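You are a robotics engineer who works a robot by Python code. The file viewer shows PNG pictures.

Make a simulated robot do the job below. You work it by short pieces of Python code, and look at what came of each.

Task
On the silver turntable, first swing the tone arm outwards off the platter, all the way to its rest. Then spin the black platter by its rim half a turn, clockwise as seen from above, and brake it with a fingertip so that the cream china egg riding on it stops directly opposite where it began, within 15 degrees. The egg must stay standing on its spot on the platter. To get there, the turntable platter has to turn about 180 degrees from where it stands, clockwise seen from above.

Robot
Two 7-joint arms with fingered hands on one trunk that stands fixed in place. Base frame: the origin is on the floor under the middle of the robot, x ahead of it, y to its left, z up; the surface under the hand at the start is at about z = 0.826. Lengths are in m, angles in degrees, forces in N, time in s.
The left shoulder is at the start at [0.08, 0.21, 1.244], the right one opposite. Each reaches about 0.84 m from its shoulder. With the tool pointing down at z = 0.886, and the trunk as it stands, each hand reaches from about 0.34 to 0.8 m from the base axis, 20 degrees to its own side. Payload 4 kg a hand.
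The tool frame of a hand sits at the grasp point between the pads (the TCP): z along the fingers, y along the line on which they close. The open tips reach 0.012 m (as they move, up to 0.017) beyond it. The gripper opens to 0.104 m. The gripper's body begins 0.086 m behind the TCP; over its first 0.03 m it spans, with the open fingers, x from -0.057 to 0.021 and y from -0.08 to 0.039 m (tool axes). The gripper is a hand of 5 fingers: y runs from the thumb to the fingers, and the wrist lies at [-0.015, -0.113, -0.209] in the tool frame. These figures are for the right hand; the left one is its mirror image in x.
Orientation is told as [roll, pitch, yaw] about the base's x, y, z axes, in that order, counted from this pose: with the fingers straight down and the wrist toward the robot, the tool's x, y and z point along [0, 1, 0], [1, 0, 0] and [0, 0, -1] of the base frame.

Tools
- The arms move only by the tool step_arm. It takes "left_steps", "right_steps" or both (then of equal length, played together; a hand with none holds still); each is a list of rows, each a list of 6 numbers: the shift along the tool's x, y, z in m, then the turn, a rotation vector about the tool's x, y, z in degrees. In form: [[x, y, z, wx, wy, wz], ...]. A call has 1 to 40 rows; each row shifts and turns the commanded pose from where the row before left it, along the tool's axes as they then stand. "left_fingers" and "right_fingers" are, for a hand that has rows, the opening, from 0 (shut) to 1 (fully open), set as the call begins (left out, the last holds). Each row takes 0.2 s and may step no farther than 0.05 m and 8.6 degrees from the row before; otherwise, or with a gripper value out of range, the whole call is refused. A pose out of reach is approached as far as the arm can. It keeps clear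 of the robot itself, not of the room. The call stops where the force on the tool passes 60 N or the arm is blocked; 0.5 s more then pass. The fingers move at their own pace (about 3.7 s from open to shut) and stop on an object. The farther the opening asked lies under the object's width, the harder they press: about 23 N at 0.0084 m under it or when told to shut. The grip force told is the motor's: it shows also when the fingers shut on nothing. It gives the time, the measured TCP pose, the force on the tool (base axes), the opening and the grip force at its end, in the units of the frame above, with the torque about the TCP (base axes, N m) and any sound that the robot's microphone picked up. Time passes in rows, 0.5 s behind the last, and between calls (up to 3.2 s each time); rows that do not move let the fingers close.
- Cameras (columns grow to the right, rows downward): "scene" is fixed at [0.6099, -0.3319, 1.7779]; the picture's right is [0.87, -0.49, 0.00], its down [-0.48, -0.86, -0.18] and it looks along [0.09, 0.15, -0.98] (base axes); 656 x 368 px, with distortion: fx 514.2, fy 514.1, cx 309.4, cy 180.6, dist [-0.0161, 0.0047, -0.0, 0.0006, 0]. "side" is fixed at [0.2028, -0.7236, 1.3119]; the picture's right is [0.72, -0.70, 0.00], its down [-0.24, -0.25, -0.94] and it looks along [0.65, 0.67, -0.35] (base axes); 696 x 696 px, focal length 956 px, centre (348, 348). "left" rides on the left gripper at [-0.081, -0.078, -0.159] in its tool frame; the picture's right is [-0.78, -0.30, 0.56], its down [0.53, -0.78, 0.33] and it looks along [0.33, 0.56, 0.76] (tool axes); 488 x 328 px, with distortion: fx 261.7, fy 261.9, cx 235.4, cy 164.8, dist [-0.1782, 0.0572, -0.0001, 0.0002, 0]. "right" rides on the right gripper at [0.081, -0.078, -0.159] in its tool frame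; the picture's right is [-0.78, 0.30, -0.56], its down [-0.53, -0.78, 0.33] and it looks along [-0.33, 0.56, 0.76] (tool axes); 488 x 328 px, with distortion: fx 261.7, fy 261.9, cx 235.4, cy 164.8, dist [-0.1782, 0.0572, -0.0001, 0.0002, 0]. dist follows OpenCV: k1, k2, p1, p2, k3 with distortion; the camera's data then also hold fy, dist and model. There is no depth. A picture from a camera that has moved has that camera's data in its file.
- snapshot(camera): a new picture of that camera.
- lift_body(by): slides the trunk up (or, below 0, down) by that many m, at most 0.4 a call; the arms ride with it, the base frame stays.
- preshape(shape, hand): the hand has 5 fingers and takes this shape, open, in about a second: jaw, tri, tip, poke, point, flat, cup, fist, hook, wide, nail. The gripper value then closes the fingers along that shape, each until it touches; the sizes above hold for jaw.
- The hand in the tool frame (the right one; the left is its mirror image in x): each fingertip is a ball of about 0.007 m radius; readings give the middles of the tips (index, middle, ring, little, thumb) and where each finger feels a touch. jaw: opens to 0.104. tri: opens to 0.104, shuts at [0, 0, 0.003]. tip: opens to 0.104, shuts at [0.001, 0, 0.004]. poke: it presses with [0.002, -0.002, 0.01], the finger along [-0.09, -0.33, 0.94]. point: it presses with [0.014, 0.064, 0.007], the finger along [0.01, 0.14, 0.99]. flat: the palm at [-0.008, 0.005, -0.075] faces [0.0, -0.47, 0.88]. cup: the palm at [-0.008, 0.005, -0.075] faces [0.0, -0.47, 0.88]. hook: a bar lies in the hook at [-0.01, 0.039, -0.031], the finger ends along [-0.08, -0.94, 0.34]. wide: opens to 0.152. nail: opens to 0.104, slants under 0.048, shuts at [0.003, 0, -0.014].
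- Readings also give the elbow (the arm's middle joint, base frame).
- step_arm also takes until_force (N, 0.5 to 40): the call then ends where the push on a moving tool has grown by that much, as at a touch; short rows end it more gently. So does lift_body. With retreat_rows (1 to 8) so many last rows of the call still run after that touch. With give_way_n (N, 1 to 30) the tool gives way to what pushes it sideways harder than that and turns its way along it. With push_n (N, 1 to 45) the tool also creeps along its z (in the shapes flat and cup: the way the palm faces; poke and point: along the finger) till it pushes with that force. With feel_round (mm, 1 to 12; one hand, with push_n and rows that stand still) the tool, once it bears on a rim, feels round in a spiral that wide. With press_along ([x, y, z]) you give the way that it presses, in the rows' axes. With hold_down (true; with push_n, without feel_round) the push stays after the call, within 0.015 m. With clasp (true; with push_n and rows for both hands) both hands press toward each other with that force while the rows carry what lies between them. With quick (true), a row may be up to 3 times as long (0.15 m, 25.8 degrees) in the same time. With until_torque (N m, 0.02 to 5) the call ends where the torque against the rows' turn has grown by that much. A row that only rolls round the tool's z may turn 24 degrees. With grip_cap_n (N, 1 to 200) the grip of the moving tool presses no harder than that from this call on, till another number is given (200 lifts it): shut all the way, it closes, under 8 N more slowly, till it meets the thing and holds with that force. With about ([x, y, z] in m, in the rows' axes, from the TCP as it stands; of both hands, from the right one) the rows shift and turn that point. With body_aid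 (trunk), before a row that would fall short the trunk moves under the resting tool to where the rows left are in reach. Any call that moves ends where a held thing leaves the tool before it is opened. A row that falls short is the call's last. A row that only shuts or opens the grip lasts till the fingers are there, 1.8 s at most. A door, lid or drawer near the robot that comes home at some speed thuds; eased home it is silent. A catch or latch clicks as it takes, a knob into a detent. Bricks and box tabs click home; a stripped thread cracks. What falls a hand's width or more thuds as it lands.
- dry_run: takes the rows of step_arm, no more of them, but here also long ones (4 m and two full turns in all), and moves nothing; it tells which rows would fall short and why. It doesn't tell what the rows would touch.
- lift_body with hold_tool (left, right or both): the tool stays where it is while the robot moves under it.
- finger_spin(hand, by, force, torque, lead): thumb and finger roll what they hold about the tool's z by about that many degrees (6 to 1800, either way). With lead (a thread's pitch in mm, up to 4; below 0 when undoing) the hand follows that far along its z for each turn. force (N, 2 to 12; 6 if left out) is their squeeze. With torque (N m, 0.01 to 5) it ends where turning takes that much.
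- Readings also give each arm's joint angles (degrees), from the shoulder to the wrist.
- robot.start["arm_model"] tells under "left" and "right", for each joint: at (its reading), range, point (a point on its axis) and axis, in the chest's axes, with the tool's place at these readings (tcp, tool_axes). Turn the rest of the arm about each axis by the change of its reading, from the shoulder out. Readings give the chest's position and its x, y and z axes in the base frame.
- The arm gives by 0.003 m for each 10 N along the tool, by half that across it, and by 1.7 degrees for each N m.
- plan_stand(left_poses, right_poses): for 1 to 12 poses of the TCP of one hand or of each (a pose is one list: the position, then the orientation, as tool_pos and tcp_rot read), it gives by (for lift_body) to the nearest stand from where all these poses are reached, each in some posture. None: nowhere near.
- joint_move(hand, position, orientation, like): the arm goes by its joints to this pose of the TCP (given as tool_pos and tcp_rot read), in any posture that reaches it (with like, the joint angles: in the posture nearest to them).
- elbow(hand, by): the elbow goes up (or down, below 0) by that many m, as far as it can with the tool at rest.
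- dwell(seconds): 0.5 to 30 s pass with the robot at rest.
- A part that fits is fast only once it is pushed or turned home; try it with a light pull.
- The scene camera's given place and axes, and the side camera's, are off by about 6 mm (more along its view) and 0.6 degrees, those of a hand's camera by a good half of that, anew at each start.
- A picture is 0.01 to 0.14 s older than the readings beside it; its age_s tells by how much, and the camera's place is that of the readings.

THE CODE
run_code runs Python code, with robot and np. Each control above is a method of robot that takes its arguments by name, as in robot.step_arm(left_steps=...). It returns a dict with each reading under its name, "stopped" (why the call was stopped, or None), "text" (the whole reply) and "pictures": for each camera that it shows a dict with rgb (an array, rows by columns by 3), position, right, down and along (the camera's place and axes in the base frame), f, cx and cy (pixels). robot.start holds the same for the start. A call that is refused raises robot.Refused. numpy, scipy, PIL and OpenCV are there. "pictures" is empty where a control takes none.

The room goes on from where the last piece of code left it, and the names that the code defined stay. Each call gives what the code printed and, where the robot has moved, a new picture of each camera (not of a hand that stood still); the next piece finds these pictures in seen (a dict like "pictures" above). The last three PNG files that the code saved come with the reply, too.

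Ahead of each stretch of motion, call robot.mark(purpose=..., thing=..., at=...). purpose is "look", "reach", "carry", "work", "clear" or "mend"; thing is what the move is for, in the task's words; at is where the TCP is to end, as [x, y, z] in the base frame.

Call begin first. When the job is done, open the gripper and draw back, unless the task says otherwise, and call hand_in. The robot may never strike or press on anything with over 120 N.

Request:
begin()

```text
The code runs in /workdir/runs/start0.
clock: 0.0
left_tool_pos: [0.6117, 0.0226, 1.0948]
left_tcp_rot: [0.1, -0.2, 0.2]
left_ft_force: [0.0, -0.2, 0.3]
left_torque: [0.0, -0.03, -0.01]
left_grip_width: 0.1036
left_grasp_force: 0.0
left_shape: jaw
left_fingertips: [[-0.0066, 0.0579, 0.0029], [0.0113, 0.059, 0.004], [0.0284, 0.0612, 0.0004], [0.0422, 0.0567, -0.0189], [0.0001, -0.0587, 0.0025]]
left_joint angles: [-26.9, 61.2, 8.7, 73.1, -19.8, -97.5, 11.5]
left_elbow: [0.3037, 0.0939, 1.0806]
right_tool_pos: [0.6377, -0.2113, 1.0955]
right_tcp_rot: [0.1, 0.0, 0.0]
right_ft_force: [-0.3, 0.6, -0.3]
right_torque: [0.02, 0.03, 0.02]
right_grip_width: 0.1037
right_grasp_force: 0.1
right_shape: jaw
right_fingertips: [[0.0062, 0.0579, 0.0032], [-0.0104, 0.0587, 0.004], [-0.0289, 0.0589, -0.0006], [-0.0427, 0.0573, -0.0185], [0.0002, -0.0594, 0.0025]]
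right_joint angles: [21.8, 65.9, -34.5, 75.0, 27.9, -93.6, 17.4]
right_elbow: [0.3242, -0.3209, 1.1067]
trunk travel left (down, up): [-0.619, 0.221]
chest position: [-0.0036, -0.0059, 1.2449]
chest axes: [[1.0, 0.0003, 0.0028], [-0.0003, 1.0, 0.0041], [-0.0028, -0.0041, 1.0]]
at 0 s; pictures: scene, right, left, side
```

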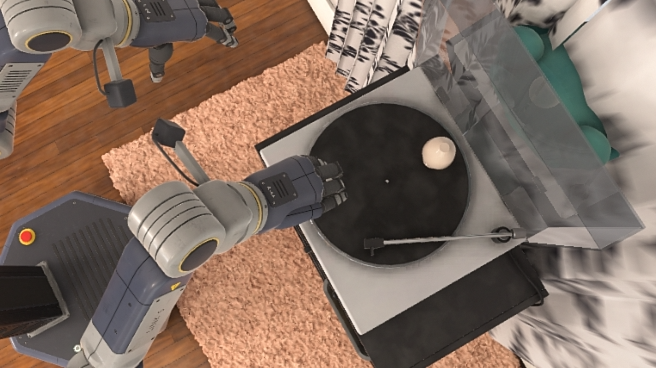

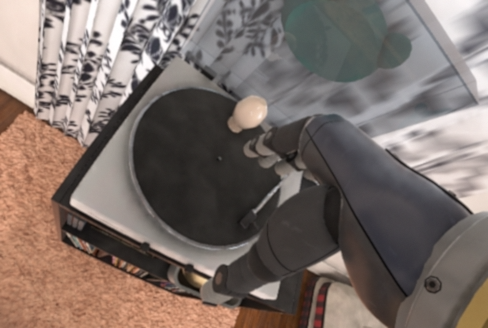

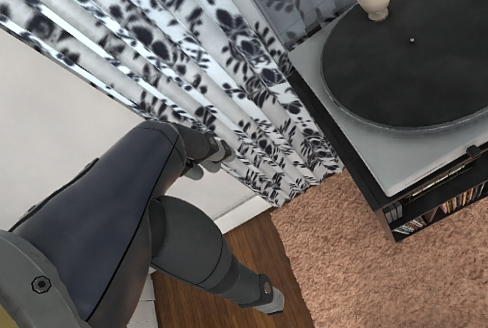

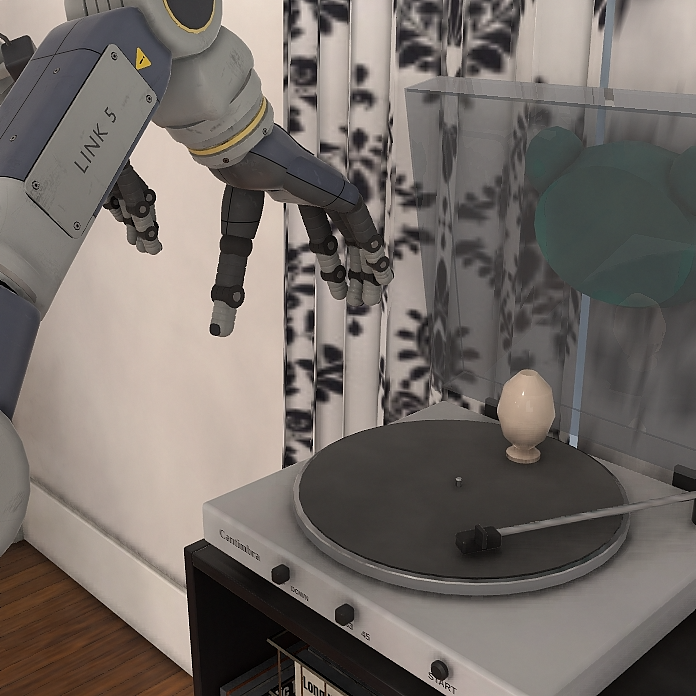

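```python
import numpy as np, cv2
from PIL import Image
S=robot.start
print(S.keys())
for k,p in S['pictures'].items():
    print(k,{a:(b if a!='rgb' else b.shape) for a,b in p.items()})
print(S['arm_model'])
def crop(p,box,sc,name):
    im=Image.fromarray(p['rgb'].astype(np.uint8)).crop(box)
    im=im.resize((im.width*sc,im.height*sc),Image.BICUBIC); im.save(name)
crop(S['pictures']['scene'],(240,30,570,368),4,'a.png')
crop(S['pictures']['side'],(180,340,696,696),3,'b.png')
crop(S['pictures']['right'],(40,30,360,328),4,'c.png')
```

```text
dict_keys(['stopped', 'text', 'clock', 'left_tool_pos', 'left_tcp_rot', 'left_ft_force', 'left_torque', 'left_grip_width', 'left_grasp_force', 'left_shape', 'left_fingertips', 'left_joint angles', 'left_elbow', 'right_tool_pos', 'right_tcp_rot', 'right_ft_force', 'right_torque', 'right_grip_width', 'right_grasp_force', 'right_shape', 'right_fingertips', 'right_joint angles', 'right_elbow', 'trunk travel left (down, up)', 'chest position', 'chest axes', 'pictures', 'arm_model'])
scene {'position': array([ 0.6099, -0.3319,  1.7779]), 'right': array([ 0.8714, -0.4905,  0.    ]), 'down': array([-0.4828, -0.8576, -0.1775]), 'along': array([ 0.0871,  0.1546, -0.9841]), 'f': 514.2, 'cx': 309.4, 'cy': 180.6, 'fy': 514.1, 'dist': array([-0.0161,  0.0047, -0.    ,  0.0006,  0.    ]), 'model': 'radial', 'age_s': 0.091, 'rgb': (368, 656, 3)}
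right {'position': array([ 0.5587, -0.1308,  1.2558]), 'right': array([ 0.2948, -0.7776,  0.5553]), 'down': array([-0.777 , -0.5333, -0.3344]), 'along': array([ 0.5562, -0.333 , -0.7615]), 'f': 261.7, 'cx': 235.4, 'cy': 164.8, 'fy': 261.9, 'dist': array([-1.782e-01,  5.720e-02, -1.000e-04,  2.000e-04,  0.000e+00]), 'model': 'radial', 'age_s': 0.095, 'rgb': (328, 488, 3)}
left {'position': array([ 0.5323, -0.0602,  1.2547]), 'right': array([-0.2929, -0.7769, -0.5572]), 'down': array([-0.7781,  0.5324, -0.3333]), 'along': array([ 0.5558,  0.3359, -0.7605]), 'f': 261.7, 'cx': 235.4, 'cy': 164.8, 'fy': 261.9, 'dist': array([-1.782e-01,  5.720e-02, -1.000e-04,  2.000e-04,  0.000e+00]), 'model': 'radial', 'age_s': 0.092, 'rgb': (328, 488, 3)}
side {'position': array([ 0.2028, -0.7236,  1.3119]), 'right': array([ 0.7186, -0.6954,  0.    ]), 'down': array([-0.2417, -0.2498, -0.9376]), 'along': array([ 0.652 ,  0.6738, -0.3476]), 'f': 956.1, 'cx': 348.0, 'cy': 348.0, 'age_s': 0.12, 'rgb': (696, 696, 3)}
{'left': {'at': [-26.94, 61.17, 8.67, 73.07, -19.75, -97.49, 11.53], 'range': [[-107.0, 107.0], [-66.0, 124.0], [-147.0, 147.0], [2.0, 147.0], [-164.0, 164.0], [-115.0, 115.0], [-172.0, 172.0]], 'point': [[0.0837, 0.2154, 0.0683], [0.0835, 0.2151, -0.0017], [0.1536, 0.1792, -0.0451], [0.3075, 0.097, -0.1638], [0.3627, 0.0859, -0.0836], [0.5058, 0.047, 0.0565], [0.5477, 0.0467, 0.0004]], 'axis': [[0.0028, 0.0041, 1.0], [-0.453, -0.8915, 0.0049], [-0.7796, 0.3988, 0.4828], [-0.3827, -0.9137, 0.1369], [-0.7013, 0.1908, -0.6869], [-0.1569, -0.9812, -0.1124], [-0.5981, 0.0038, 0.8014]], 'slides': [False, False, False, False, False, False, False], 'tcp': [0.6183, 0.0308, -0.1531], 'tool_axes': [[-0.0033, 1.0, -0.0072], [1.0, 0.0033, -0.0047], [-0.0047, -0.0073, -1.0]]}, 'right': {'at':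 [21.81, 65.91, -34.55, 74.98, 27.88, -93.58, 17.39], 'range': [[-107.0, 107.0], [-66.0, 124.0], [-147.0, 147.0], [2.0, 147.0], [-164.0, 164.0], [-115.0, 115.0], [-172.0, 172.0]], 'point': [[0.0837, -0.2046, 0.07], [0.0835, -0.2049, 0.0], [0.1597, -0.2356, -0.0368], [0.3269, -0.3152, -0.1377], [0.383, -0.2775, -0.0667], [0.5312, -0.2158, 0.0592], [0.573, -0.2162, 0.0031]], 'axis': [[-0.0028, -0.0041, -1.0], [-0.3716, -0.9284, 0.0049], [0.8464, -0.3409, -0.4092], [-0.0897, -0.8485, 0.5215], [0.7263, 0.3025, 0.6172], [0.2394, -0.953, 0.1854], [0.5977, -0.0059, -0.8017]], 'slides': [False, False, False, False, False, False, False], 'tcp': [0.6436, -0.2023, -0.1507], 'tool_axes': [[0.0003, 1.0, -0.0071], [1.0, -0.0003, -0.0052], [-0.0052, -0.0071, -1.0]]}}
at 0 s; pictures: a.png, b.png, c.png
```

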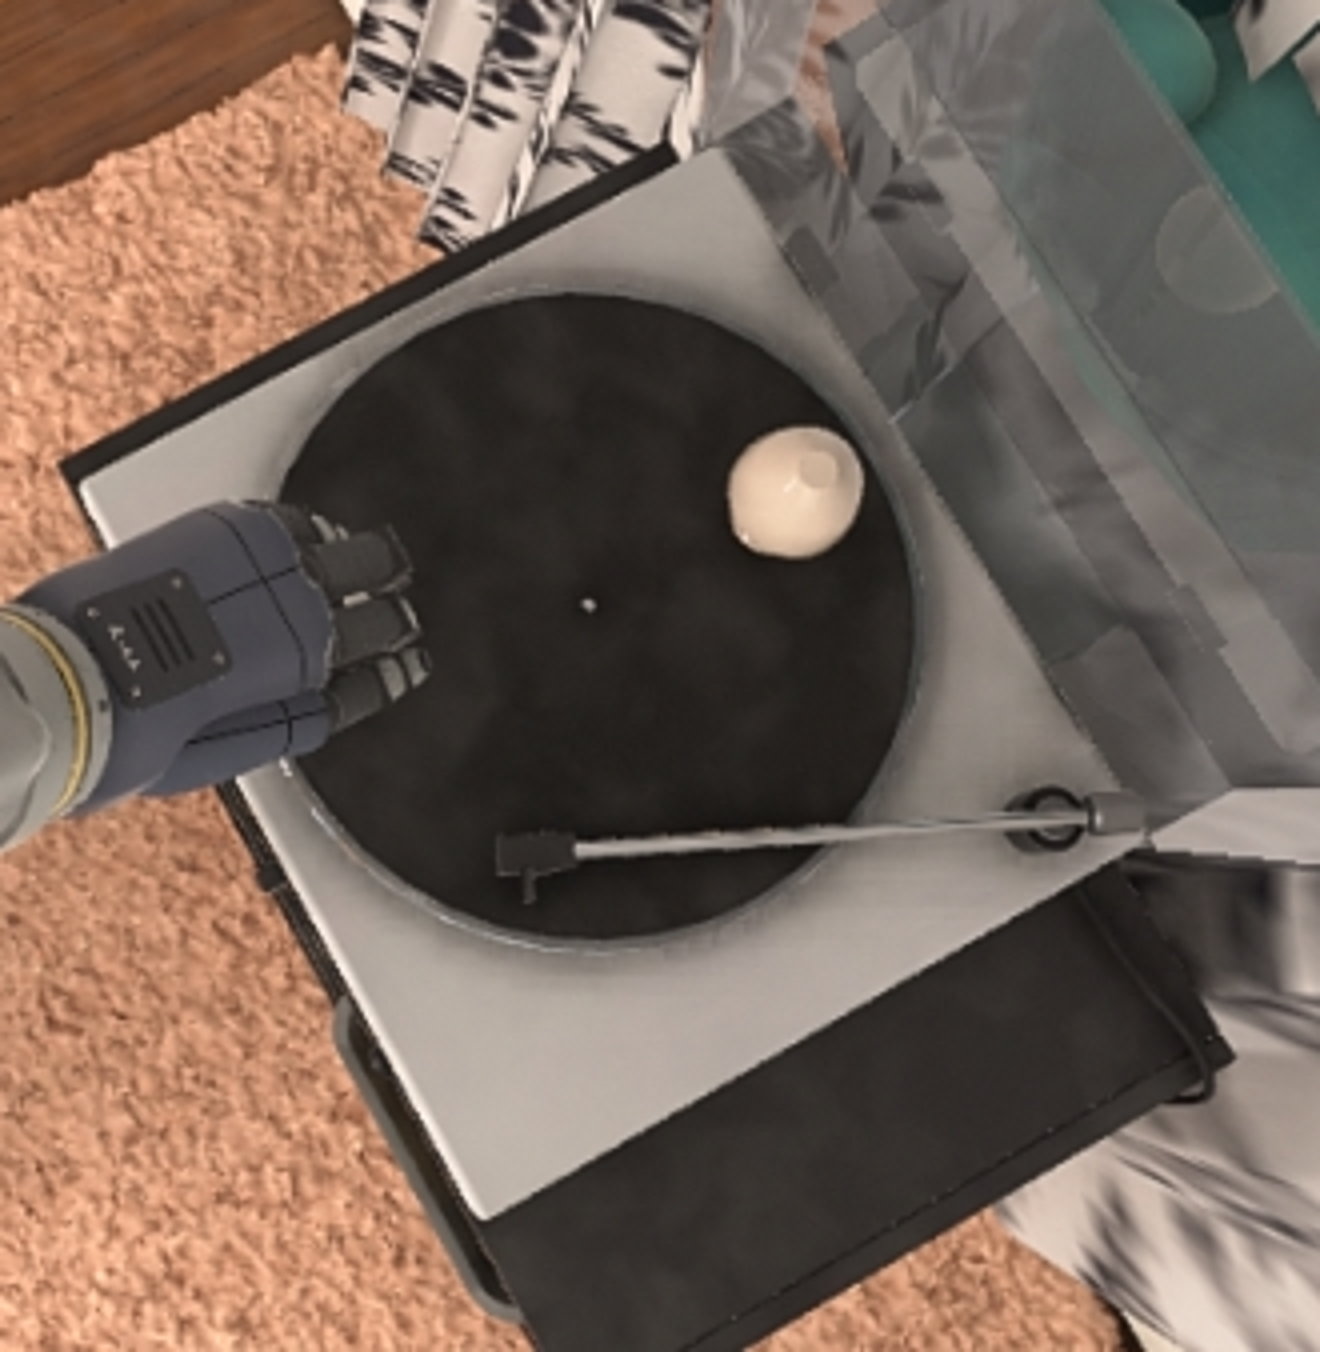

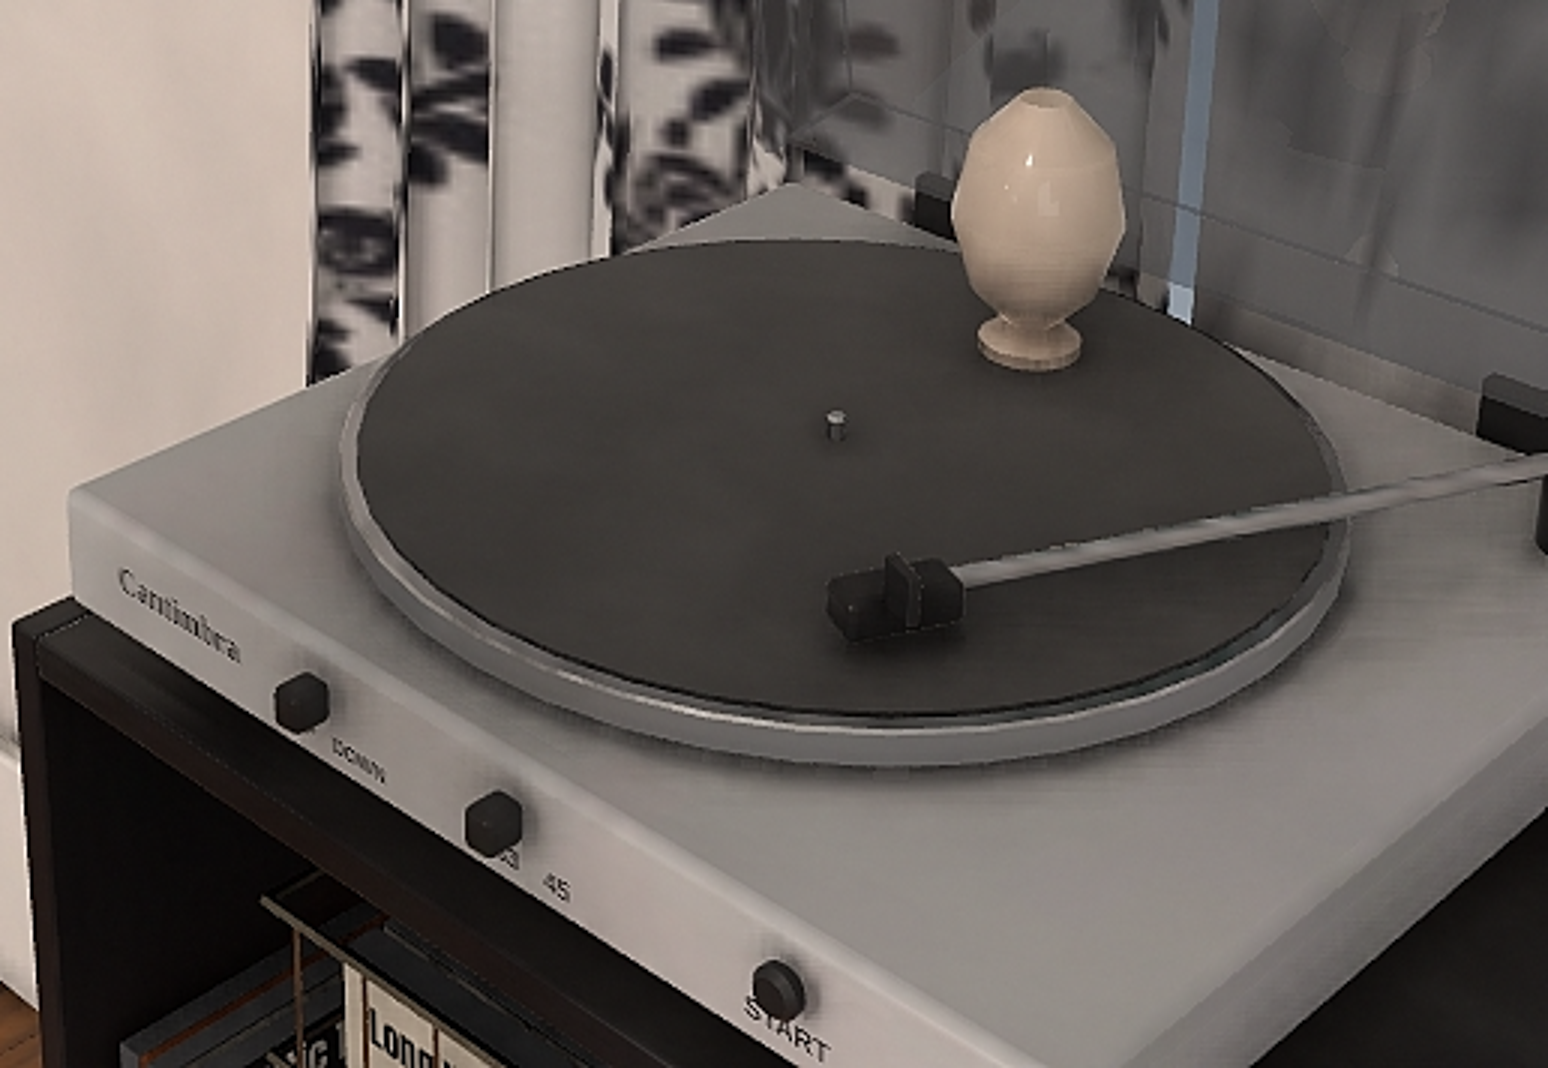

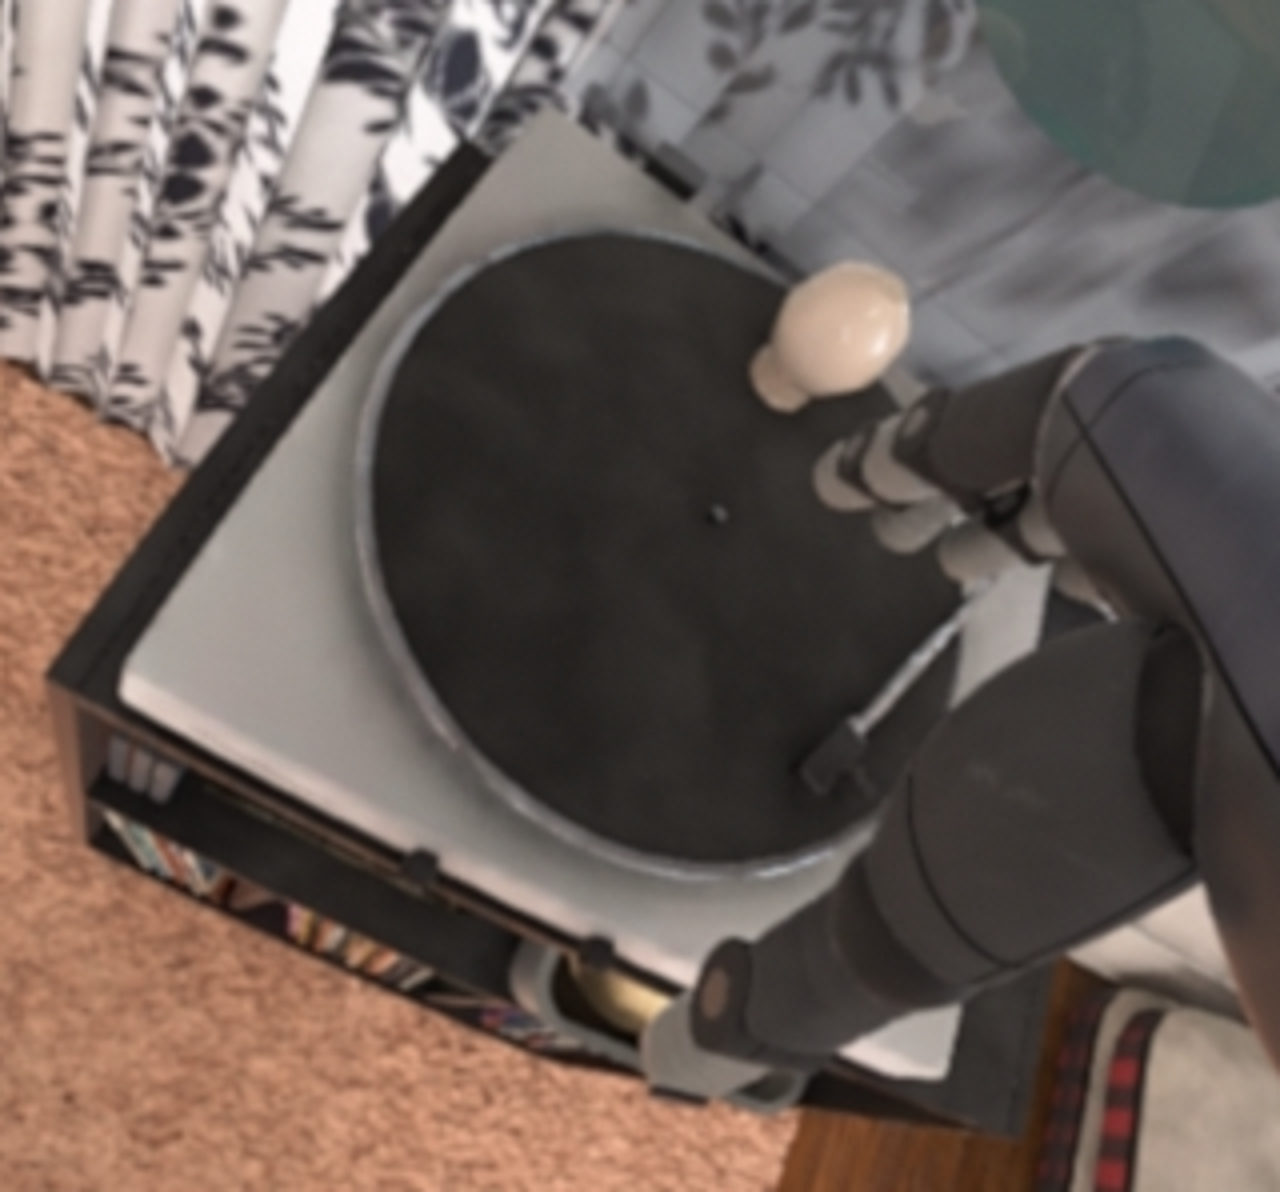

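```python
P=S['pictures']
def Kd(p):
    K=np.array([[p['f'],0,p['cx']],[0,p.get('fy',p['f']),p['cy']],[0,0,1.]])
    return K,np.array(p.get('dist',np.zeros(5)),float)
def ray(p,uv):
    K,d=Kd(p)
    n=cv2.undistortPoints(np.array([[uv]],float),K,d)[0,0]
    v=n[0]*np.array(p['right'])+n[1]*np.array(p['down'])+np.array(p['along'])
    return np.array(p['position']),v/np.linalg.norm(v)
def proj(p,X):
    K,d=Kd(p); X=np.atleast_2d(X)-np.array(p['position'])
    c=np.stack([X@p['right'],X@p['down'],X@p['along']],1)
    return cv2.projectPoints(c,np.zeros(3),np.zeros(3),K,d)[0][:,0]
def onz(p,uv,z):
    o,v=ray(p,uv); return o+v*(z-o[2])/v[2]
def tri(obs):
    A=np.zeros((3,3));b=np.zeros(3);R=[ray(p,uv) for p,uv in obs]
    for o,v in R:
        M=np.eye(3)-np.outer(v,v);A+=M;b+=M@o
    X=np.linalg.solve(A,b)
    return X.round(4),[round(float(np.linalg.norm(np.cross(X-o,v))),4) for o,v in R]
sc=lambda u,v:(P['scene'],(240+u/4-.5,30+v/4-.5))
sd=lambda u,v:(P['side'],(180+u/3-.5,340+v/3-.5))
rt=lambda u,v:(P['right'],(40+u/4-.5,30+v/4-.5))
print('spindle',tri([sc(588,604),sd(836,416),rt(718,513),(P['left'],(412,40))]))
print('spindle',tri([sc(588,604),sd(836,416)]))
print('eggtop',tri([sc(817,469),sd(1043,97)]))
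print('eggbase',tri([sd(1029,348),rt(783,378)]))
print('FL corner',tri([sc(82,485),sd(72,492),rt(122,685)]))
print('BL corner',tri([sc(722,148),sd(797,181),rt(552,105)]))
print('FR corner',tri([sc(484,1218),rt(948,1075)]))
print('head-tube',tri([sc(577,851),sd(955,577),rt(853,727)]))
print('lift tip',tri([sc(529,903),sd(914,580),rt(873,787)]))
crop(P['side'],(430,500,540,580),10,'a.png')
crop(P['scene'],(350,215,540,275),7,'b.png')
crop(P['left'],(280,0,488,250),4,'c.png')
```

```text
spindle (array([ 0.8011, -0.2519,  0.9056]), [0.0082, 0.005, 0.0053, 0.0068])
spindle (array([ 0.7978, -0.2563,  0.9119]), [0.0056, 0.0056])
eggtop (array([ 0.887 , -0.26  ,  0.9894]), [0.0061, 0.0061])
eggbase (array([ 0.8919, -0.2531,  0.9025]), [0.0032, 0.0032])
FL corner (array([ 0.6351, -0.0961,  0.8842]), [0.006, 0.0034, 0.0027])
BL corner (array([ 0.9681, -0.0968,  0.8853]), [0.0091, 0.0054, 0.0045])
FR corner (array([ 0.6384, -0.4611,  0.8817]), [0.0032, 0.0032])
head-tube (array([ 0.7434, -0.3411,  0.9172]), [0.0073, 0.0053, 0.005])
lift tip (array([ 0.715, -0.349,  0.932]), [0.0079, 0.0052, 0.0067])
at 0 s; pictures: a.png, b.png, c.png
```

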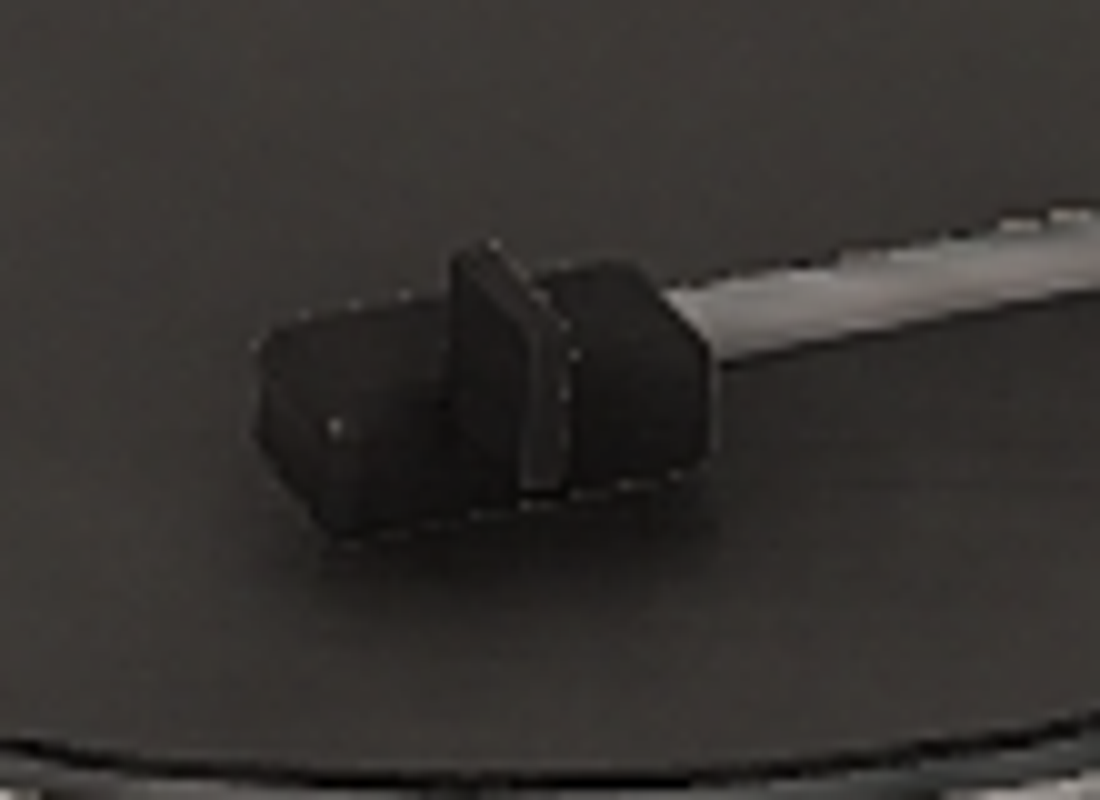

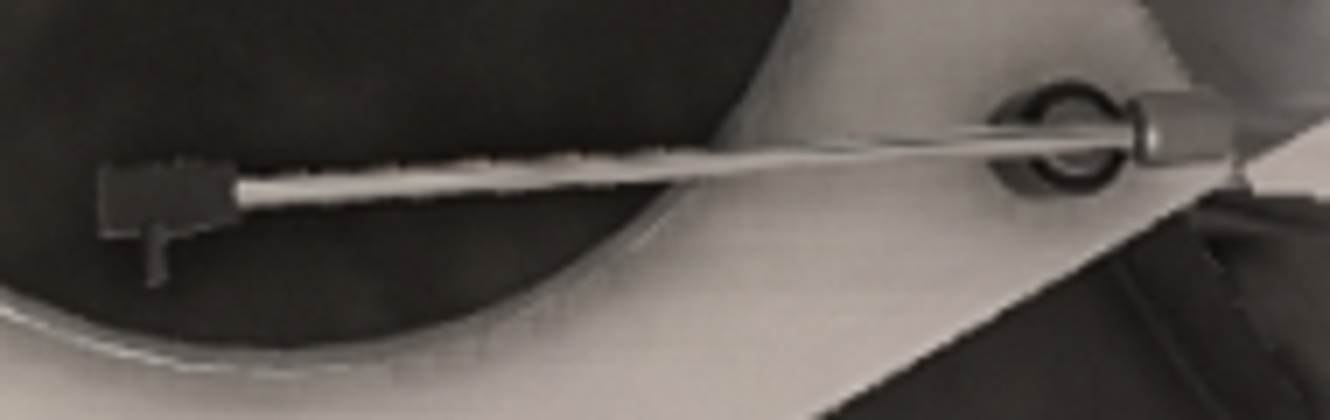

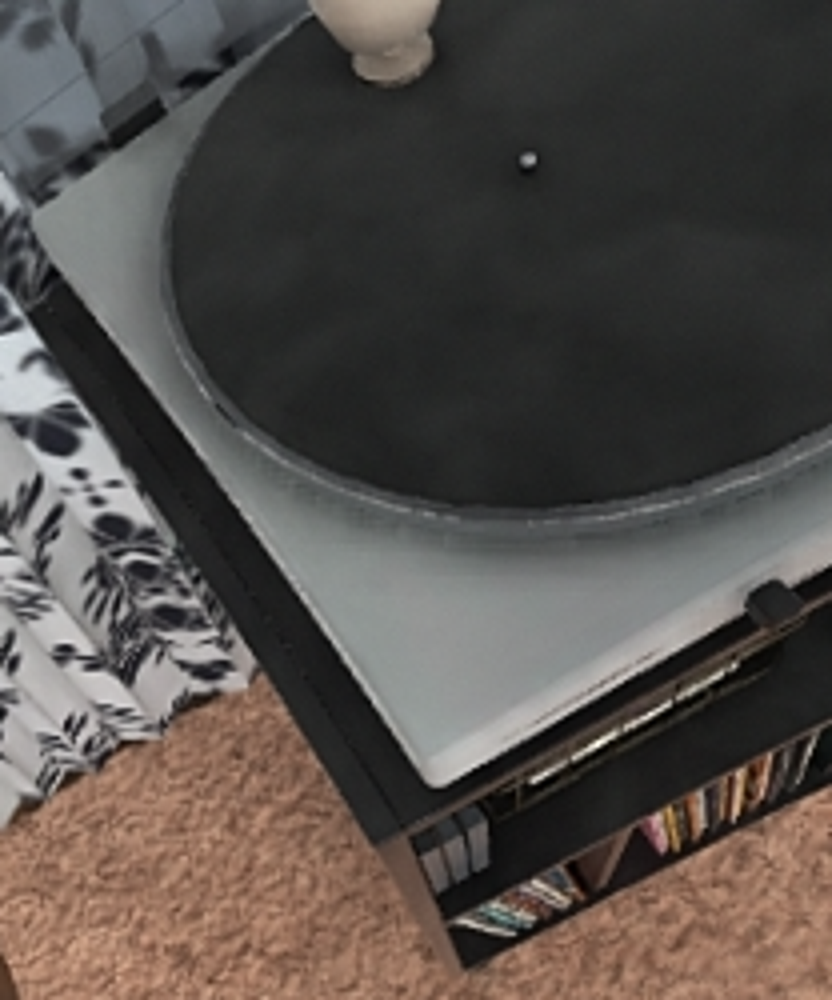

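```python
from scipy.spatial.transform import Rotation as Ro
from PIL import ImageDraw
R0=np.array([[0,1,0],[1,0,0],[0,0,-1.]]).T
def Rof(rpy): return Ro.from_euler('xyz',rpy,degrees=True).as_matrix()@R0
def tips(r,h): return np.array(r[h+'_tool_pos'])+np.array(r[h+'_fingertips'])@Rof(r[h+'_tcp_rot']).T
def over(p,box,s,name,pts=None,rad=None,gam=1):
    a=(255*(p['rgb']/255.)**gam).astype(np.uint8)
    im=Image.fromarray(a).crop(box); im=im.resize((im.width*s,im.height*s),Image.BICUBIC)
    d=ImageDraw.Draw(im)
    if pts is not None:
        for X,(u,v) in zip(pts,proj(p,pts)):
            x=(u+.5-box[0])*s;y=(v+.5-box[1])*s
            r=2 if rad is None else rad*p['f']/((X-p['position'])@p['along'])*s
            d.ellipse([x-r,y-r,x+r,y+r],outline=(255,0,0))
    im.save(name)
T=np.vstack([tips(S,'right'),tips(S,'left')])
print(T.round(4))
over(P['side'],(90,170,410,350),4,'a.png',T,0.007)
over(P['scene'],(130,0,370,230),5,'b.png',T,0.007)
over(P['right'],(170,110,330,328),5,'c.png',T[:5],0.007)
```

```text
[[ 0.6956 -0.2051  1.0923]
 [ 0.6964 -0.2217  1.0915]
 [ 0.6966 -0.2402  1.096 ]
 [ 0.695  -0.254   1.1139]
 [ 0.5783 -0.2111  1.093 ]
 [ 0.6696  0.0162  1.0921]
 [ 0.6707  0.0341  1.091 ]
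 [ 0.6728  0.0512  1.0947]
 [ 0.6682  0.065   1.114 ]
 [ 0.553   0.0225  1.0921]]
at 0 s; pictures: a.png, b.png, c.png
```

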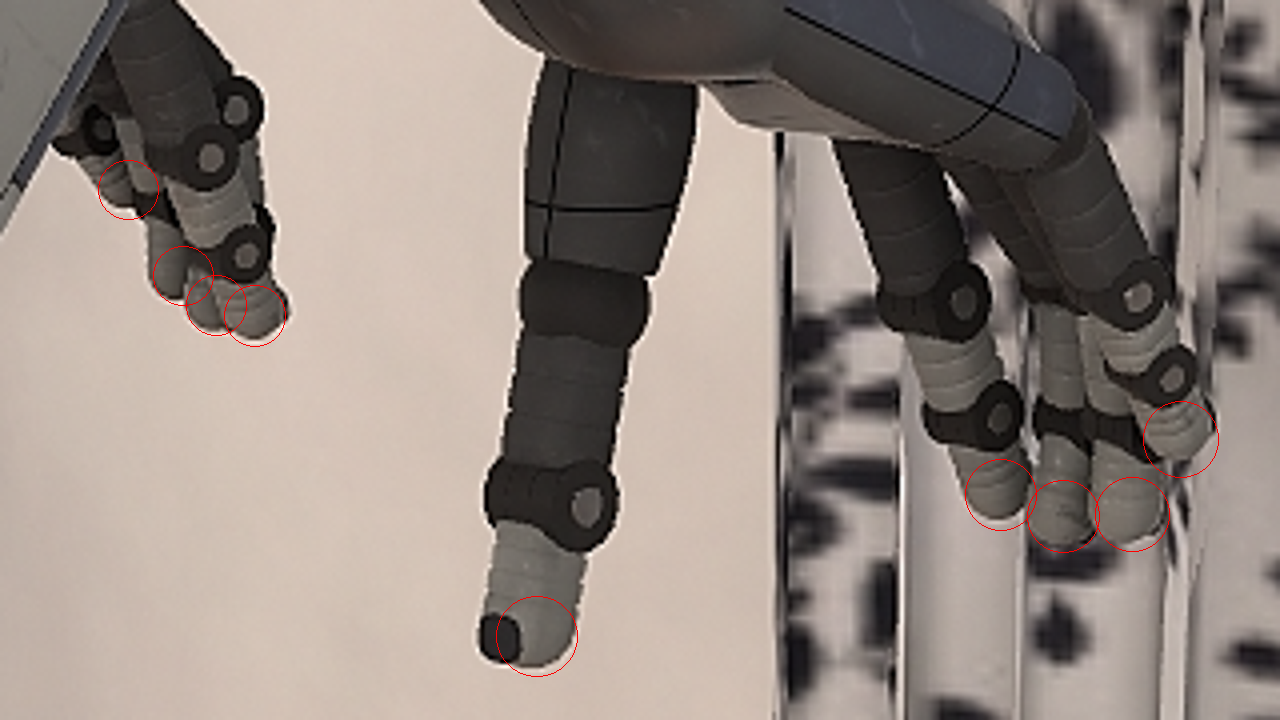

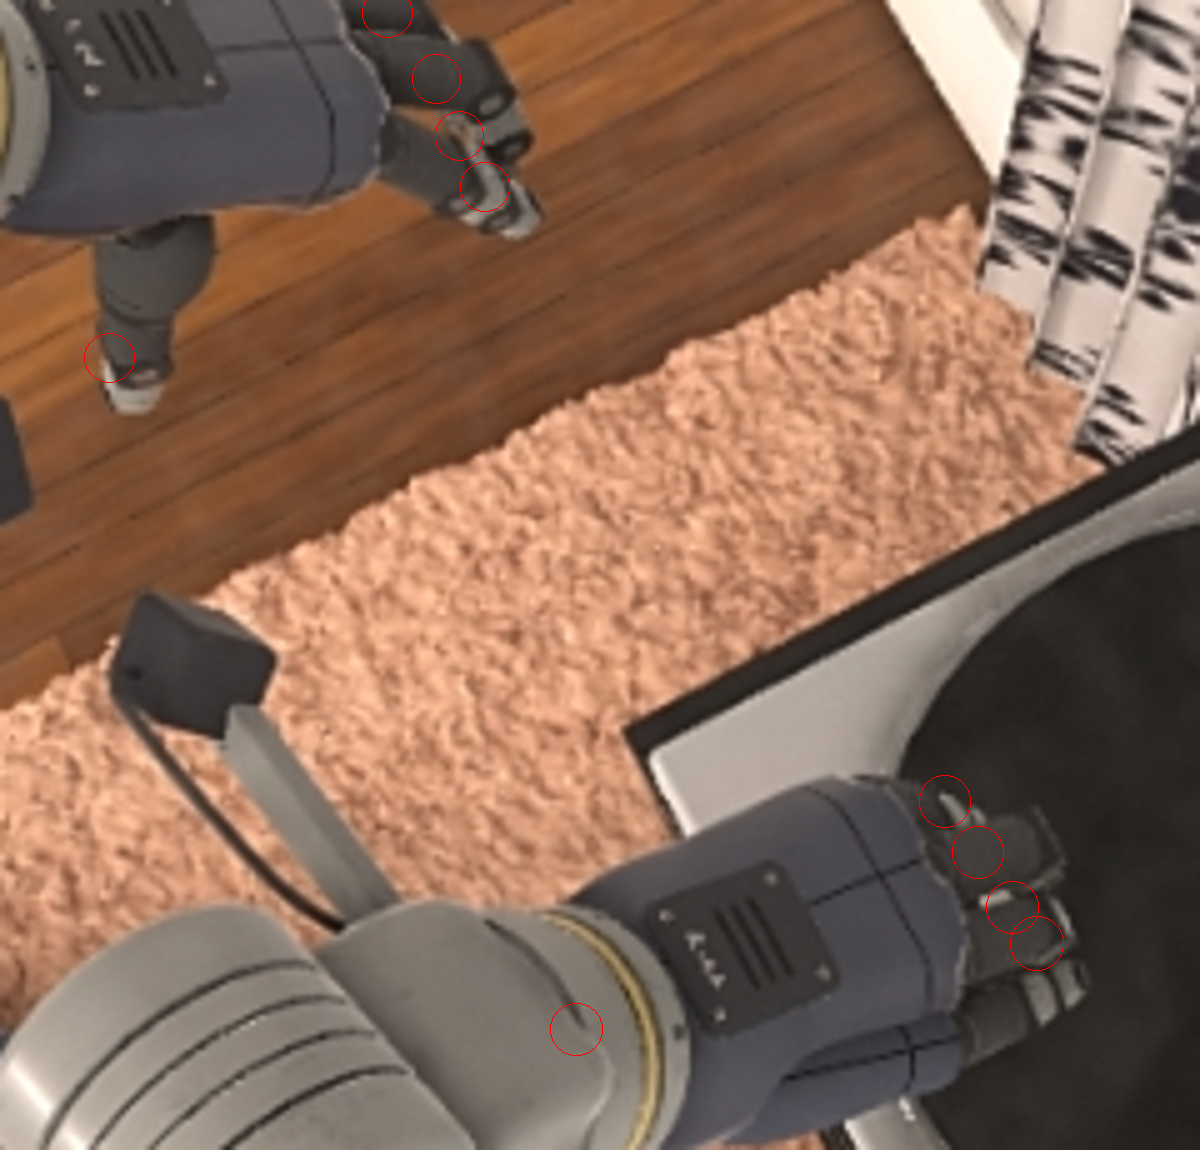

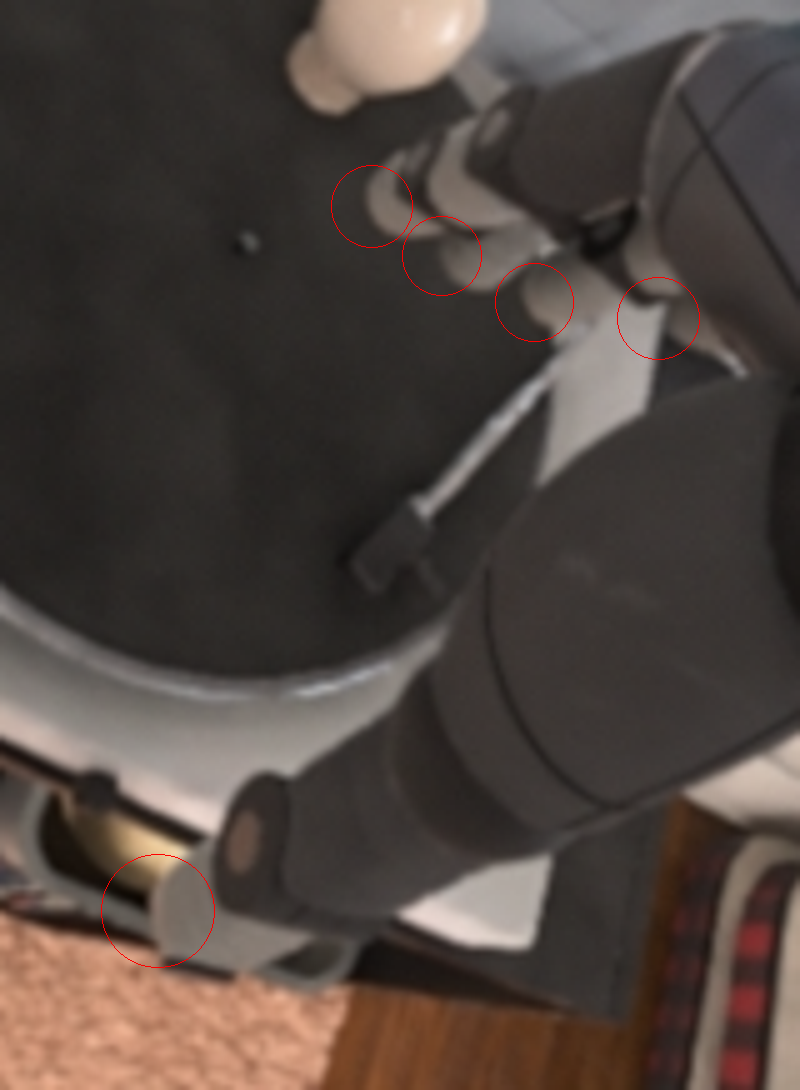

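```python
from scipy.optimize import least_squares
def px(box,s,u,v): return (box[0]+u/s-.5,box[1]+v/s-.5)
known=[]
for i,uv in [(4,(533,628)),(0,(998,486)),(1,(1061,514)),(2,(1128,508)),(3,(1177,429)),(5,(254,308)),(6,(214,301)),(7,(177,270))]:
    known.append(('side',T[i],px((90,170),4,*uv),1.5))
for i,uv in [(9,(133,390)),(5,(515,215))]: known.append(('scene',T[i],px((130,0),5,*uv),1.0))
for i,uv in [(0,(403,200)),(1,(478,256)),(2,(560,295)),(4,(205,912))]: known.append(('right',T[i],px((170,110),5,*uv),1.5))
lf=lambda u,v:(P['left'],px((280,0),4,u,v))
def nm(o): return ([k for k in P if P[k] is o[0]][0],o[1])
pts={'spindle':[sc(588,604),sd(836,416),rt(718,513),lf(528,159)],
'eggtop':[sc(817,469),sd(1043,97)],
'eggbase':[sd(1029,348),rt(783,378),lf(393,60)],
'FL':[sc(82,485),sd(72,492),rt(122,685),lf(425,775)],
'BL':[sc(722,148),sd(797,181),rt(552,105),lf(32,213)],
'FR':[sc(484,1218),rt(948,1075)],
'ht':[sc(577,851),sd(955,577),rt(853,727)],
'lift':[sc(529,903),sd(914,580),rt(873,787)],
'k1':[sd(302,702),rt(420,868),lf(774,603)],
'k2':[sd(494,823),rt(596,955),sc(270,876)]}
pts={k:[nm(o) for o in v] for k,v in pts.items()}
circ=[nm(o) for o in [sc(570,293),sc(400,350),sc(290,485),sc(750,345),sc(880,490),sc(916,620),sc(880,770),sc(760,895),sc(600,939),sc(450,905),sc(330,800),
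 sd(357,460),sd(400,350),sd(560,268),sd(790,238),sd(1200,328),sd(1329,490),sd(1270,612),sd(1100,694),sd(900,715),sd(650,683),sd(450,590),
 rt(372,480),rt(440,310),rt(610,234),rt(410,660),rt(540,800),rt(720,862),
 lf(172,270),lf(240,415),lf(520,508),lf(780,450),lf(220,100)]]
cams=['scene','side','right','left']
def adj(p,c):
    q=dict(p);R=Ro.from_rotvec(c[3:]).as_matrix()
    q['position']=np.array(p['position'])+c[:3]
    for a in('right','down','along'): q[a]=R@np.array(p[a])
    return q
names=list(pts)
x0=np.concatenate([np.zeros(24)]+[tri([(P[c],uv) for c,uv in pts[k]])[0] for k in names]+[[0.9,0.14]])
def res(x):
    Q={c:adj(P[c],x[6*i:6*i+6]) for i,c in enumerate(cams)};r=[]
    for i,c in enumerate(cams):
        k=1 if i<2 else .6
        r+=list(x[6*i:6*i+3]/(0.005*k))+list(x[6*i+3:6*i+6]/(np.radians(.5)*k))
    for c,X,uv,s in known: r+=list((proj(Q[c],X)[0]-uv)/s)
    X={k:x[24+3*j:27+3*j] for j,k in enumerate(names)}
    for k in names:
        for c,uv in pts[k]: r+=list((proj(Q[c],X[k])[0]-uv)/(0.4 if k=='spindle' else 1.2))
    for c,uv in circ:
        r.append((np.linalg.norm(onz(Q[c],uv,x[-2])[:2]-X['spindle'][:2])-x[-1])/0.0015)
    r+= [(X['FL'][2]-X['BL'][2])/.002,(X['FL'][2]-X['FR'][2])/.002]
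    return np.array(r)
o=least_squares(res,x0,loss='soft_l1');x=o.x
CORR={c:x[6*i:6*i+6] for i,c in enumerate(cams)}
for c in cams: print(c,CORR[c][:3].round(4),np.degrees(CORR[c][3:]).round(2))
X={k:x[24+3*j:27+3*j] for j,k in enumerate(names)}
for k in X: print(k,X[k].round(4))
print('mat z,r',x[-2:],'rms',np.sqrt(np.mean(o.fun**2)),np.abs(o.fun).max())
Q={c:adj(P[c],CORR[c]) for c in cams}
for z in(0.918,0.925,0.93):
    print(z,'pivot',onz(Q['scene'],px((350,215),7,1075,137),z).round(4),'headfront',onz(Q['scene'],px((350,215),7,100,165),z).round(4),onz(Q['scene'],px((350,215),7,103,238),z).round(4))
```

```text
scene [0.0009 0.0045 0.0009] [0.47 0.09 0.5 ]
side [0.0004 0.0004 0.0011] [-0.12  0.17 -0.07]
right [-0.001   0.0038 -0.0026] [ 0.34  0.12 -0.46]
left [ 0.0073  0.0001 -0.0016] [0.04 0.01 0.2 ]
spindle [ 0.8027 -0.2465  0.904 ]
eggtop [ 0.8928 -0.2501  0.9822]
eggbase [ 0.8935 -0.2509  0.8962]
FL [ 0.6355 -0.087   0.8794]
BL [ 0.971  -0.0891  0.8796]
FR [ 0.6361 -0.4507  0.88  ]
ht [ 0.7441 -0.3349  0.9124]
lift [ 0.7154 -0.343   0.9274]
k1 [ 0.6273 -0.2065  0.867 ]
k2 [ 0.6268 -0.2815  0.8671]
mat z,r [0.89655447 0.14275351] rms 0.6667338672803413 2.441290275178759
0.918 pivot [ 0.9237 -0.4203  0.918 ] headfront [ 0.7169 -0.3135  0.918 ] [ 0.7088 -0.3288  0.918 ]
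0.925 pivot [ 0.9212 -0.4195  0.925 ] headfront [ 0.716  -0.3136  0.925 ] [ 0.708  -0.3288  0.925 ]
0.93 pivot [ 0.9194 -0.419   0.93  ] headfront [ 0.7154 -0.3137  0.93  ] [ 0.7075 -0.3288  0.93  ]
at 0 s; pictures: none, as the robot has not moved
```

```python
C=X['spindle'][:2].copy(); ZM=0.8965
PIV=np.array([0.925,-0.4207])
TIP=np.array([0.014,0.063,0.0])
def pose(tip,rpy): return list(np.array(tip)-Rof(rpy)@TIP)+list(rpy)
def rim(a,r=0.139,z=ZM+0.007): return np.array([C[0]+r*np.cos(np.radians(a)),C[1]+r*np.sin(np.radians(a)),z])
for nme,ps in {'arm':[pose([0.733,-0.305,0.911],[-10,0,-20]),pose([0.71,-0.42,0.911],[-10,0,-5])],
 'rim0':[pose(rim(-95),[-20,0,-25])],'rim1':[pose(rim(-180),[-10,0,-10])],'rim2':[pose(rim(-275),[0,0,3])],'rim3':[pose(rim(-283),[0,0,3])]}.items():
    print(nme,np.round(ps,3),robot.plan_stand(right_poses=ps)['text'])
# lid, curtain
print('lid top-left',tri([(Q['side'],(405,89)),(Q['scene'],(447,0))]))
for yy in(-0.088,):
    o_,v_=ray(Q['side'],(405,89)); print(o_+v_*(yy-o_[1])/v_[1])
print('lid top right',tri([(Q['right'],(479,103)),(Q['scene'],(600,250))]))
for uv in[(326,57),(336,73),(345,90)]: print('curtain hem',onz(Q['scene'],uv,0.02))
# headshell corners from side
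for n_,a,b in[('front outer top',(335,425),(103,238)),('front inner top',(258,345),(100,165)),('rear outer top',(712,345),(240,222)),('rear inner top',(625,258),(236,160)),('fin',(550,325),(155,286))]:
    print(n_,tri([(Q['side'],px((430,500),10,*a)),(Q['scene'],px((350,215),7,*b))]))
o_,v_=ray(Q['side'],px((430,500),10,335,542)); print('bottom',o_+v_*(0.709-o_[0])/v_[0])
```

```text
arm [[  0.669  -0.296   0.913 -10.      0.    -20.   ]
 [  0.646  -0.428   0.913 -10.      0.     -5.   ]] by: -0.1
rim0 [[  0.728  -0.37    0.908 -20.      0.    -25.   ]] by: None
rim1 [[  0.599  -0.249   0.906 -10.      0.    -10.   ]] by: 0.0
rim2 [[ 0.753 -0.125  0.904  0.     0.     3.   ]] by: -0.1
rim3 [[ 0.772 -0.128  0.904  0.     0.     3.   ]] by: None
lid top-left (array([ 0.8903, -0.1142,  1.2281]), [0.0164, 0.0164])
[ 0.89473309 -0.088       1.2246028 ]
lid top right (array([ 0.8938, -0.4506,  1.2268]), [0.0012, 0.0012])
curtain hem [1.03594049 0.33744438 0.02      ]
curtain hem [1.03741564 0.26587528 0.02      ]
curtain hem [1.03385885 0.19367406 0.02      ]
front outer top (array([ 0.7089, -0.3286,  0.9157]), [0.0002, 0.0002])
front inner top (array([ 0.7176, -0.3135,  0.9124]), [0.0001, 0.0001])
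rear outer top (array([ 0.7395, -0.3412,  0.9153]), [0.0001, 0.0001])
rear inner top (array([ 0.7461, -0.3279,  0.9145]), [0.0003, 0.0003])
fin (array([ 0.7128, -0.3447,  0.9299]), [0.0004, 0.0004])
bottom [ 0.709      -0.32883078  0.90535616]
at 0 s; pictures: scene, side
```

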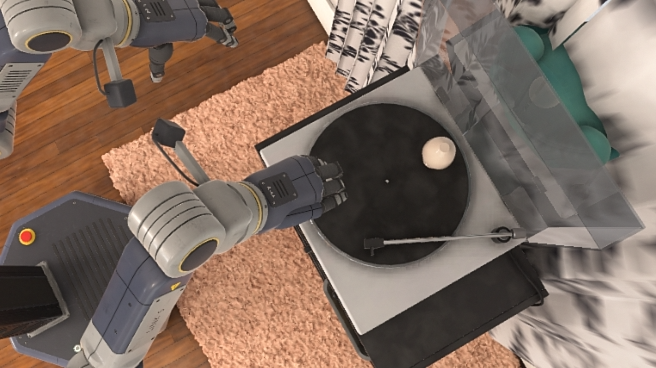

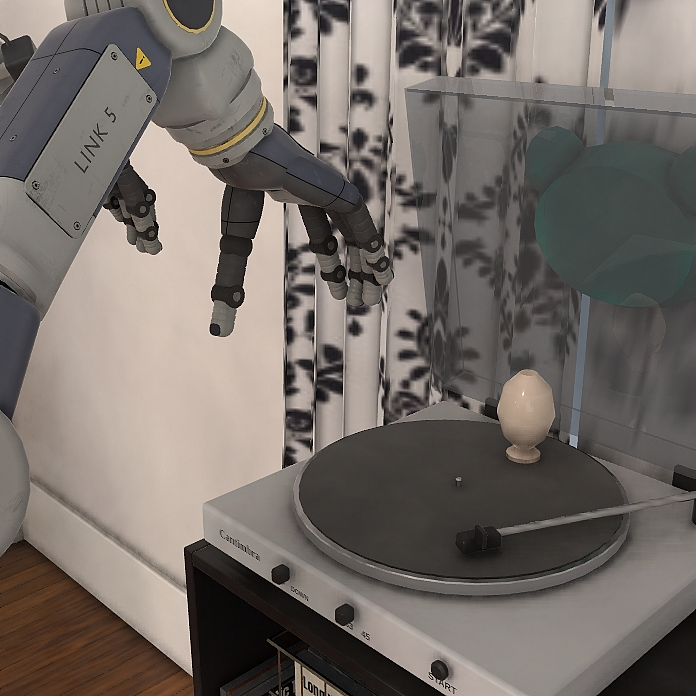

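```python
def rows_from(p0,Rm0,poses):
    rows=[];p=np.array(p0,float);R=Rm0.copy()
    for q,Rq in poses:
        rows.append(list(R.T@(q-p))+list(np.degrees(Ro.from_matrix(R.T@Rq).as_rotvec())))
        p=np.array(q);R=Rq
    return [[float(a) for a in r] for r in rows]
def PT(tip,rpy):
    R=Rof(rpy);return (np.array(tip)-R@TIP,R)
cur=(np.array(S['right_tool_pos']),Rof(S['right_tcp_rot']))
def wr(tip,rpy): 
    p,R=PT(tip,rpy);return p+R@np.array([-0.015,-0.113,-0.209])
SH=np.array([0.08,-0.2108,1.244])
for a,rpy in[(-97,[-20,-10,-5]),(-100,[-20,-10,-10]),(-100,[-20,-5,-5]),(-100,[-25,-12,-8]),(-277,[-10,-8,15]),(-280,[-15,-10,15]),(-280,[-15,-12,20])]:
    w=wr(rim(a),rpy)
    print(a,rpy,w.round(3),np.linalg.norm(w-SH).round(3),robot.plan_stand(right_poses=[pose(rim(a),rpy)])['text'])
path=[PT([0.733,-0.305,0.911],[-15,-5,-10]),PT([0.71,-0.41,0.911],[-20,-8,-8])]
for s in np.linspace(0,1,13):
    path.append(PT(rim(-100-180*s),np.array([-20,-10,-8])*(1-s)+s*np.array([-15,-10,18])))
d=robot.dry_run(right_steps=rows_from(*cur,path));print(d['text'])
```

```text
-97 [-20, -10, -5] [ 0.581 -0.322  1.076] 0.54 by: -0.1
-100 [-20, -10, -10] [ 0.58  -0.303  1.076] 0.536 by: -0.1
-100 [-20, -5, -5] [ 0.59  -0.322  1.094] 0.543 by: -0.1
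-100 [-25, -12, -8] [ 0.575 -0.292  1.064] 0.533 by: -0.2
-277 [-10, -8, 15] [ 0.621 -0.154  1.088] 0.566 by: -0.1
-280 [-15, -10, 15] [ 0.618 -0.139  1.079] 0.567 by: -0.1
-280 [-15, -12, 20] [ 0.615 -0.159  1.072] 0.565 by: -0.1
every row is in reach
right fingertips at the last pose, as now bent (base frame): [[0.825, -0.118, 0.902], [0.831, -0.134, 0.905], [0.834, -0.149, 0.913], [0.832, -0.16, 0.935], [0.717, -0.159, 0.884]]
at 0 s; pictures: scene, side
```

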